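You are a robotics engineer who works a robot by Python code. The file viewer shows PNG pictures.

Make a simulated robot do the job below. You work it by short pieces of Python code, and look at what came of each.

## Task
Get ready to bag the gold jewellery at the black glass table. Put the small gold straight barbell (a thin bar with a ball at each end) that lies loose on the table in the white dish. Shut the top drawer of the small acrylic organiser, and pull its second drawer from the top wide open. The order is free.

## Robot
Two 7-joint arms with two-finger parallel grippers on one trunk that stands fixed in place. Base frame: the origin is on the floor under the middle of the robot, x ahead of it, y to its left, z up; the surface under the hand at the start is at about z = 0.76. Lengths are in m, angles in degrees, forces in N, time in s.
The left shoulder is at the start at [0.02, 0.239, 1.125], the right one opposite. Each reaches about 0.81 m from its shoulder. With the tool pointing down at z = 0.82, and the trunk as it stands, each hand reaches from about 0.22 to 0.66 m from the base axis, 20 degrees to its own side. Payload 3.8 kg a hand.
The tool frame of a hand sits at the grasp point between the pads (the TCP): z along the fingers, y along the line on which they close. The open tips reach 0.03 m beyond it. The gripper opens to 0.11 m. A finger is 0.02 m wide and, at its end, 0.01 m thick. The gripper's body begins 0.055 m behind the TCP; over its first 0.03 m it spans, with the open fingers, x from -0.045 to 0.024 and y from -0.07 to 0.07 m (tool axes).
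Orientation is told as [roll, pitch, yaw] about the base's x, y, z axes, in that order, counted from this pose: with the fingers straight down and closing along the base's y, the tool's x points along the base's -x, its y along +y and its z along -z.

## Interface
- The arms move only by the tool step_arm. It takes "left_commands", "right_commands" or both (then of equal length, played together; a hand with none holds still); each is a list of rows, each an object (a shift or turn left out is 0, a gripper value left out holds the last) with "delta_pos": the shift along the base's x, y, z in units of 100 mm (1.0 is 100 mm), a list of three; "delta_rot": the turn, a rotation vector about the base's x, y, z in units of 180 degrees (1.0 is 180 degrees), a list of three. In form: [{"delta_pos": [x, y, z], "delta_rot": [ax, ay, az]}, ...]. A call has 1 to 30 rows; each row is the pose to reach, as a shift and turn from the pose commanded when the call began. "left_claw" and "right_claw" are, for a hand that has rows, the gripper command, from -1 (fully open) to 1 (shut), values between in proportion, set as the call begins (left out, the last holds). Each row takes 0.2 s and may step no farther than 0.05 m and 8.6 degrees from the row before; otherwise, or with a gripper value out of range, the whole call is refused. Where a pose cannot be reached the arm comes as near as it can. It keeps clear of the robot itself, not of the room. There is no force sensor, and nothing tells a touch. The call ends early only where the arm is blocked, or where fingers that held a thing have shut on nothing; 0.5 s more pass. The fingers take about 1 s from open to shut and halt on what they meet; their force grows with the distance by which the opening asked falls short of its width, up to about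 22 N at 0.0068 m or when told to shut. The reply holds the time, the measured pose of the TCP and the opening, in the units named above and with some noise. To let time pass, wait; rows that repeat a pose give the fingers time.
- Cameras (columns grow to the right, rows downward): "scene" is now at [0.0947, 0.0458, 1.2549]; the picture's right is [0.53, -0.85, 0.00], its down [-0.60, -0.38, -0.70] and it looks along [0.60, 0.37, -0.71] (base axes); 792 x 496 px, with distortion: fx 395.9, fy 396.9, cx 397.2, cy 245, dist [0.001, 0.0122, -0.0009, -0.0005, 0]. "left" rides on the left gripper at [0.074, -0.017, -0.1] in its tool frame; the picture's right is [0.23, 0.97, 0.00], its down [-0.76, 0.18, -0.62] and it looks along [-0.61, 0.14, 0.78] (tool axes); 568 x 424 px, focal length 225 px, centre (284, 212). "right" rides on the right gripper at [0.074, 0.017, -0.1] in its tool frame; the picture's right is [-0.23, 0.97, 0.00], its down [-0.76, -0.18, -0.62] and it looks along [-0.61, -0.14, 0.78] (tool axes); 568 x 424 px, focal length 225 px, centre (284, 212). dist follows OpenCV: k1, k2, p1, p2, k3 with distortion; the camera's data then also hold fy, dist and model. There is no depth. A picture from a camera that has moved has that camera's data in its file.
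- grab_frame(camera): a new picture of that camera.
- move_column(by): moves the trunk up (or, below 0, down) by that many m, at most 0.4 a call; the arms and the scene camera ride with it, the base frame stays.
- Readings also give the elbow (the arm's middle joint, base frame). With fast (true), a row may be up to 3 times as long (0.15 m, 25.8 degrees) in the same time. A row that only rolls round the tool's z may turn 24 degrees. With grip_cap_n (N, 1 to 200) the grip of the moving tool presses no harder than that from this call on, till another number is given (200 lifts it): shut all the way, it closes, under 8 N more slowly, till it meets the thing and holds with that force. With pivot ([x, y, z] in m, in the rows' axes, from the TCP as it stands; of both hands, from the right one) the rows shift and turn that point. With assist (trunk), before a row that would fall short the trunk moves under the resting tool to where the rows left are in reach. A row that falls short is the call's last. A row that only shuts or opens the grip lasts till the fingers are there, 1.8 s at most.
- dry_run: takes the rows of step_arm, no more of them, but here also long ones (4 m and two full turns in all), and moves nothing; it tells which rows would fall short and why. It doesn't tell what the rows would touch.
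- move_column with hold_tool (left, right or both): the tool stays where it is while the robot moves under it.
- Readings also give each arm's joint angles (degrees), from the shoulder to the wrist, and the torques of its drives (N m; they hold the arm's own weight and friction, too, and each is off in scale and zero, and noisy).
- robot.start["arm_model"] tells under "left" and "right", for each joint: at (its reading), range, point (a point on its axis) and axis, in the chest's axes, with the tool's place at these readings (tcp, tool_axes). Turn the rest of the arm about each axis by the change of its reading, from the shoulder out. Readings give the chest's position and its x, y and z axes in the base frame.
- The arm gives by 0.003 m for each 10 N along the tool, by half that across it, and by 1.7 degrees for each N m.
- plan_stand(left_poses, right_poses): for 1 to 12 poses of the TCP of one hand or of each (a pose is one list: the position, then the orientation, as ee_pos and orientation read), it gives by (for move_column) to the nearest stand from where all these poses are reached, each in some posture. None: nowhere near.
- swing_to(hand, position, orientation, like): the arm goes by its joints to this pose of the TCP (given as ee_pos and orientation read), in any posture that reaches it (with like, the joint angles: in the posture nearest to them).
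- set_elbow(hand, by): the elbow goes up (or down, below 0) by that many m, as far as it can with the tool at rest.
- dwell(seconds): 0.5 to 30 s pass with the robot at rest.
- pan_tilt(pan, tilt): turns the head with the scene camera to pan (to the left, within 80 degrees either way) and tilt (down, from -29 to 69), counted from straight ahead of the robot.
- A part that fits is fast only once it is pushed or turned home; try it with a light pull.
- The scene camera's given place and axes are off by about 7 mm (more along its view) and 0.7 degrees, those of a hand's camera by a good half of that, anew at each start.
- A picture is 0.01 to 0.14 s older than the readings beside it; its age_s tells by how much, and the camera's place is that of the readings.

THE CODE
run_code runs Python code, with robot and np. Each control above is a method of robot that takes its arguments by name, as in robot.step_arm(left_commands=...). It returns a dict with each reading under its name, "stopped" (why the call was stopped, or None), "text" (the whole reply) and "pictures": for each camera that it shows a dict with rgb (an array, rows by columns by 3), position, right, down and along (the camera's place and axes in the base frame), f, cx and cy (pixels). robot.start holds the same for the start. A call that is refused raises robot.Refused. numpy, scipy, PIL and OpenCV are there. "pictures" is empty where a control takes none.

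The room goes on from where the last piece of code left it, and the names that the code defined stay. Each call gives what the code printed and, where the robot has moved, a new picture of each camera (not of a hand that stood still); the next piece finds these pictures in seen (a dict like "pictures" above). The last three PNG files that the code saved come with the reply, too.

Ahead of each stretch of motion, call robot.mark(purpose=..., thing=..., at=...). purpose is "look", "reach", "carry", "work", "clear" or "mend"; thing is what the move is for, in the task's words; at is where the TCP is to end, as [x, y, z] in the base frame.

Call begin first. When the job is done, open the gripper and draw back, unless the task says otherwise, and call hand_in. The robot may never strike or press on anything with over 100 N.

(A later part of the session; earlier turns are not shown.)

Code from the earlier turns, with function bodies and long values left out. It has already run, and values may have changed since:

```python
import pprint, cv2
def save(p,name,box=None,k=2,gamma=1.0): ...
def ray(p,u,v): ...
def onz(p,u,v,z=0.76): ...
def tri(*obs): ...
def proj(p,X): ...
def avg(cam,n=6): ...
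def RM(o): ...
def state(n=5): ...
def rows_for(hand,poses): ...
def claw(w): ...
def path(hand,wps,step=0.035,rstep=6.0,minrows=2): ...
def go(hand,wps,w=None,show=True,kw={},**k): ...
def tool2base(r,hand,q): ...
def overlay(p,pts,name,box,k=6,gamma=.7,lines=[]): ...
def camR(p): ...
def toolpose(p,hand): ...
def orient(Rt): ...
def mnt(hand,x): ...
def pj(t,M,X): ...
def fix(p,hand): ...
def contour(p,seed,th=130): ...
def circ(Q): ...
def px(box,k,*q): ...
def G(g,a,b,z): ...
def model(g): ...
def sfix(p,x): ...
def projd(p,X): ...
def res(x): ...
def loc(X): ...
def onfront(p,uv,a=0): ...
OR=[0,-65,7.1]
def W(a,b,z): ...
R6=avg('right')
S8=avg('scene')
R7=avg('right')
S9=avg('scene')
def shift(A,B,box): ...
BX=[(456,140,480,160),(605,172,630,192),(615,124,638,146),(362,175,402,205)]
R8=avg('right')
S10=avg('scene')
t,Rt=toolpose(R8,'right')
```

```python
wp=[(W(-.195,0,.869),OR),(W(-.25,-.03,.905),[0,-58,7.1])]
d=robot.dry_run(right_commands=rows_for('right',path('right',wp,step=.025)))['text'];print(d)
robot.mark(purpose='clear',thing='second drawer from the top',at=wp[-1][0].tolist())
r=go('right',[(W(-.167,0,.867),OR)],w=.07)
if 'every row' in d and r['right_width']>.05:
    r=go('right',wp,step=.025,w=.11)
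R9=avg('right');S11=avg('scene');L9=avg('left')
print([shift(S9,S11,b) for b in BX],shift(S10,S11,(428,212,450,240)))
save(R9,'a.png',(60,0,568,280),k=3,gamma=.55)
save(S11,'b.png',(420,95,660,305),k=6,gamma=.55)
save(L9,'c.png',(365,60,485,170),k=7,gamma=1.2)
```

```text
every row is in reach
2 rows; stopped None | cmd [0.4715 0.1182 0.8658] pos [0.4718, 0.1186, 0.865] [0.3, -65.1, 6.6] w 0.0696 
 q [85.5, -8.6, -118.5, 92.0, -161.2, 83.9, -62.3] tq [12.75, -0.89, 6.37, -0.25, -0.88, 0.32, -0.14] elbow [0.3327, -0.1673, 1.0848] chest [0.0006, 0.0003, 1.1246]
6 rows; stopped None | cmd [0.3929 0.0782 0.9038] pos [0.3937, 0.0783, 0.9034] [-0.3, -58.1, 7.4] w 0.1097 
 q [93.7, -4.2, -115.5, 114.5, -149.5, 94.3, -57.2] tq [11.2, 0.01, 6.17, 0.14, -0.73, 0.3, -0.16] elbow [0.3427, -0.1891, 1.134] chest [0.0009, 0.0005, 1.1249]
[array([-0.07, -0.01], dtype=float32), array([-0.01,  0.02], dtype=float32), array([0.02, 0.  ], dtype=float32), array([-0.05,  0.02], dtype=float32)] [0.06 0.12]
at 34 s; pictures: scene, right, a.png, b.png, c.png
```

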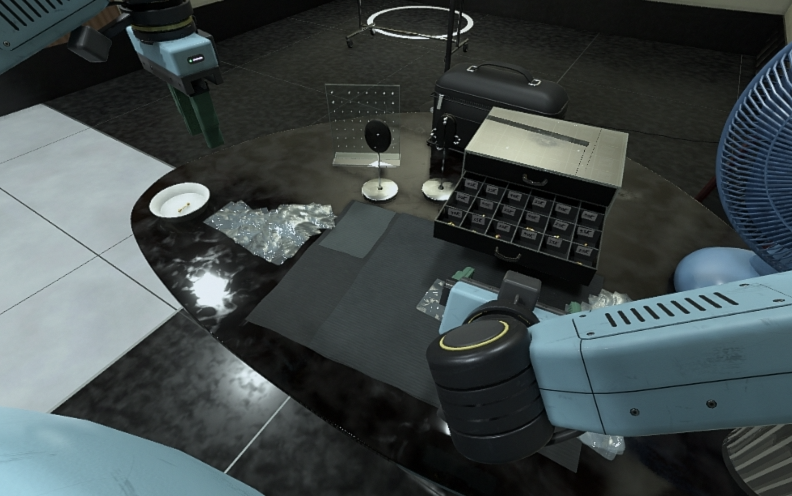

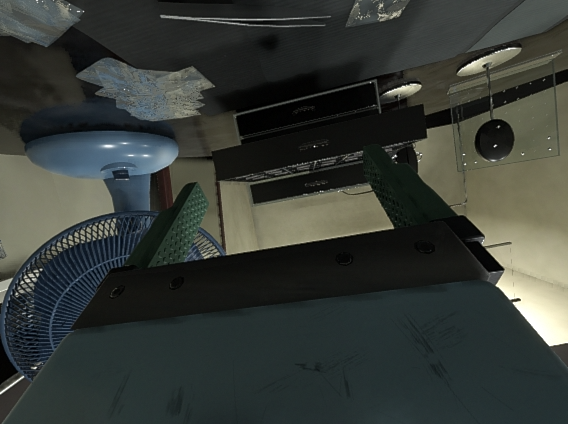

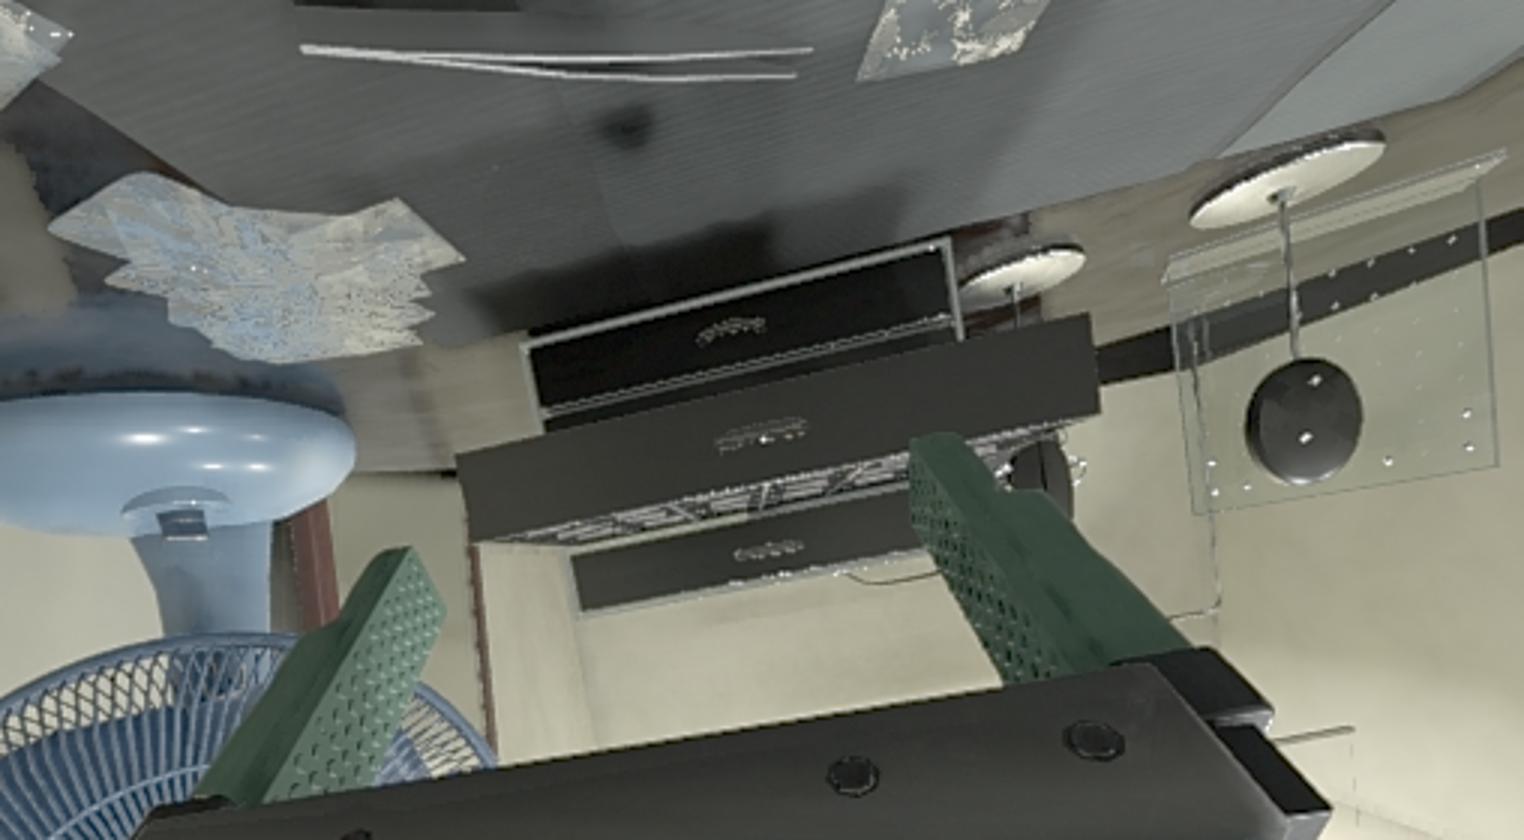

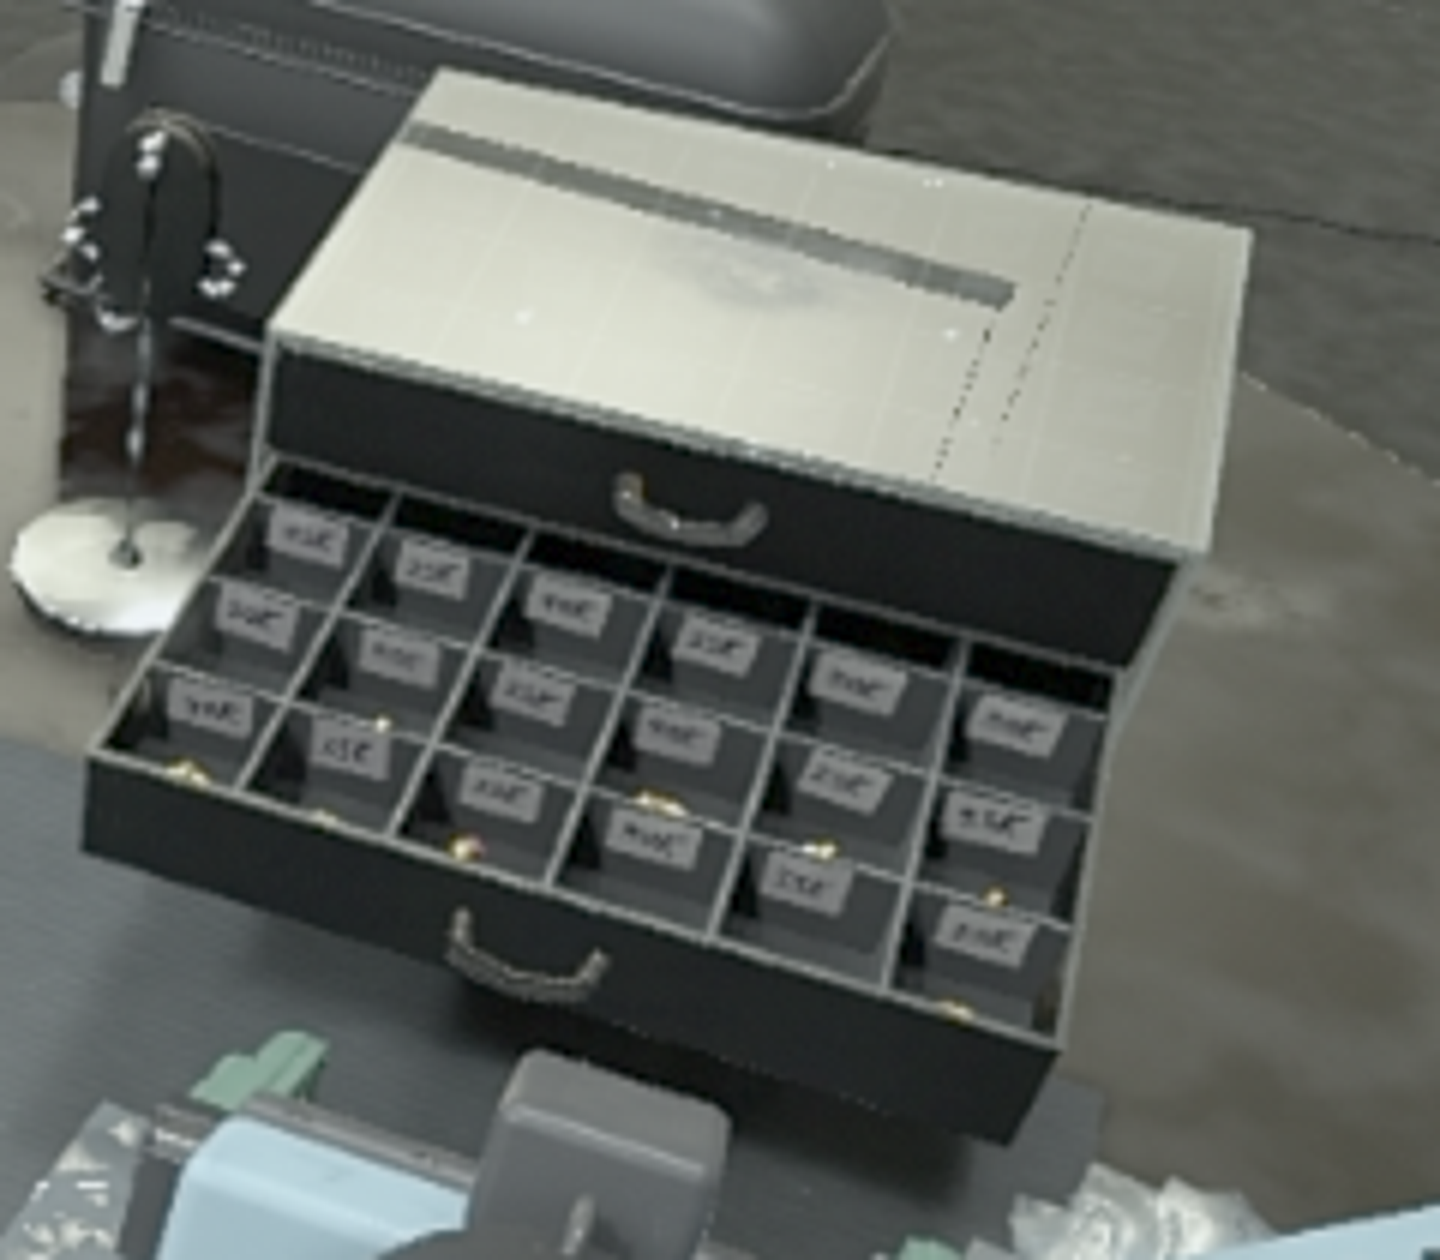

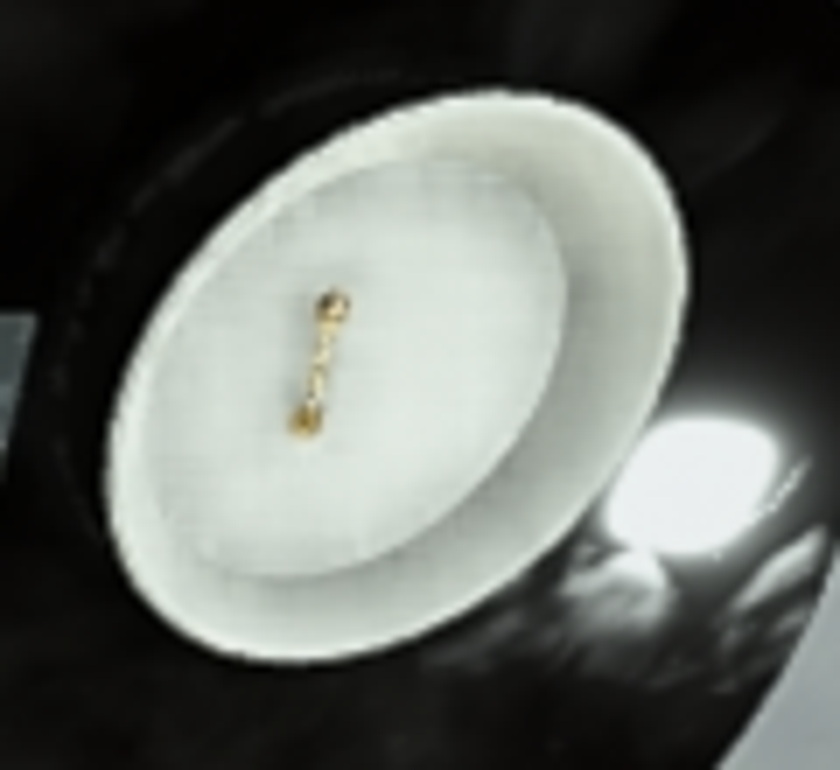

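Request:
hand_in()

```text
Handed in.
```

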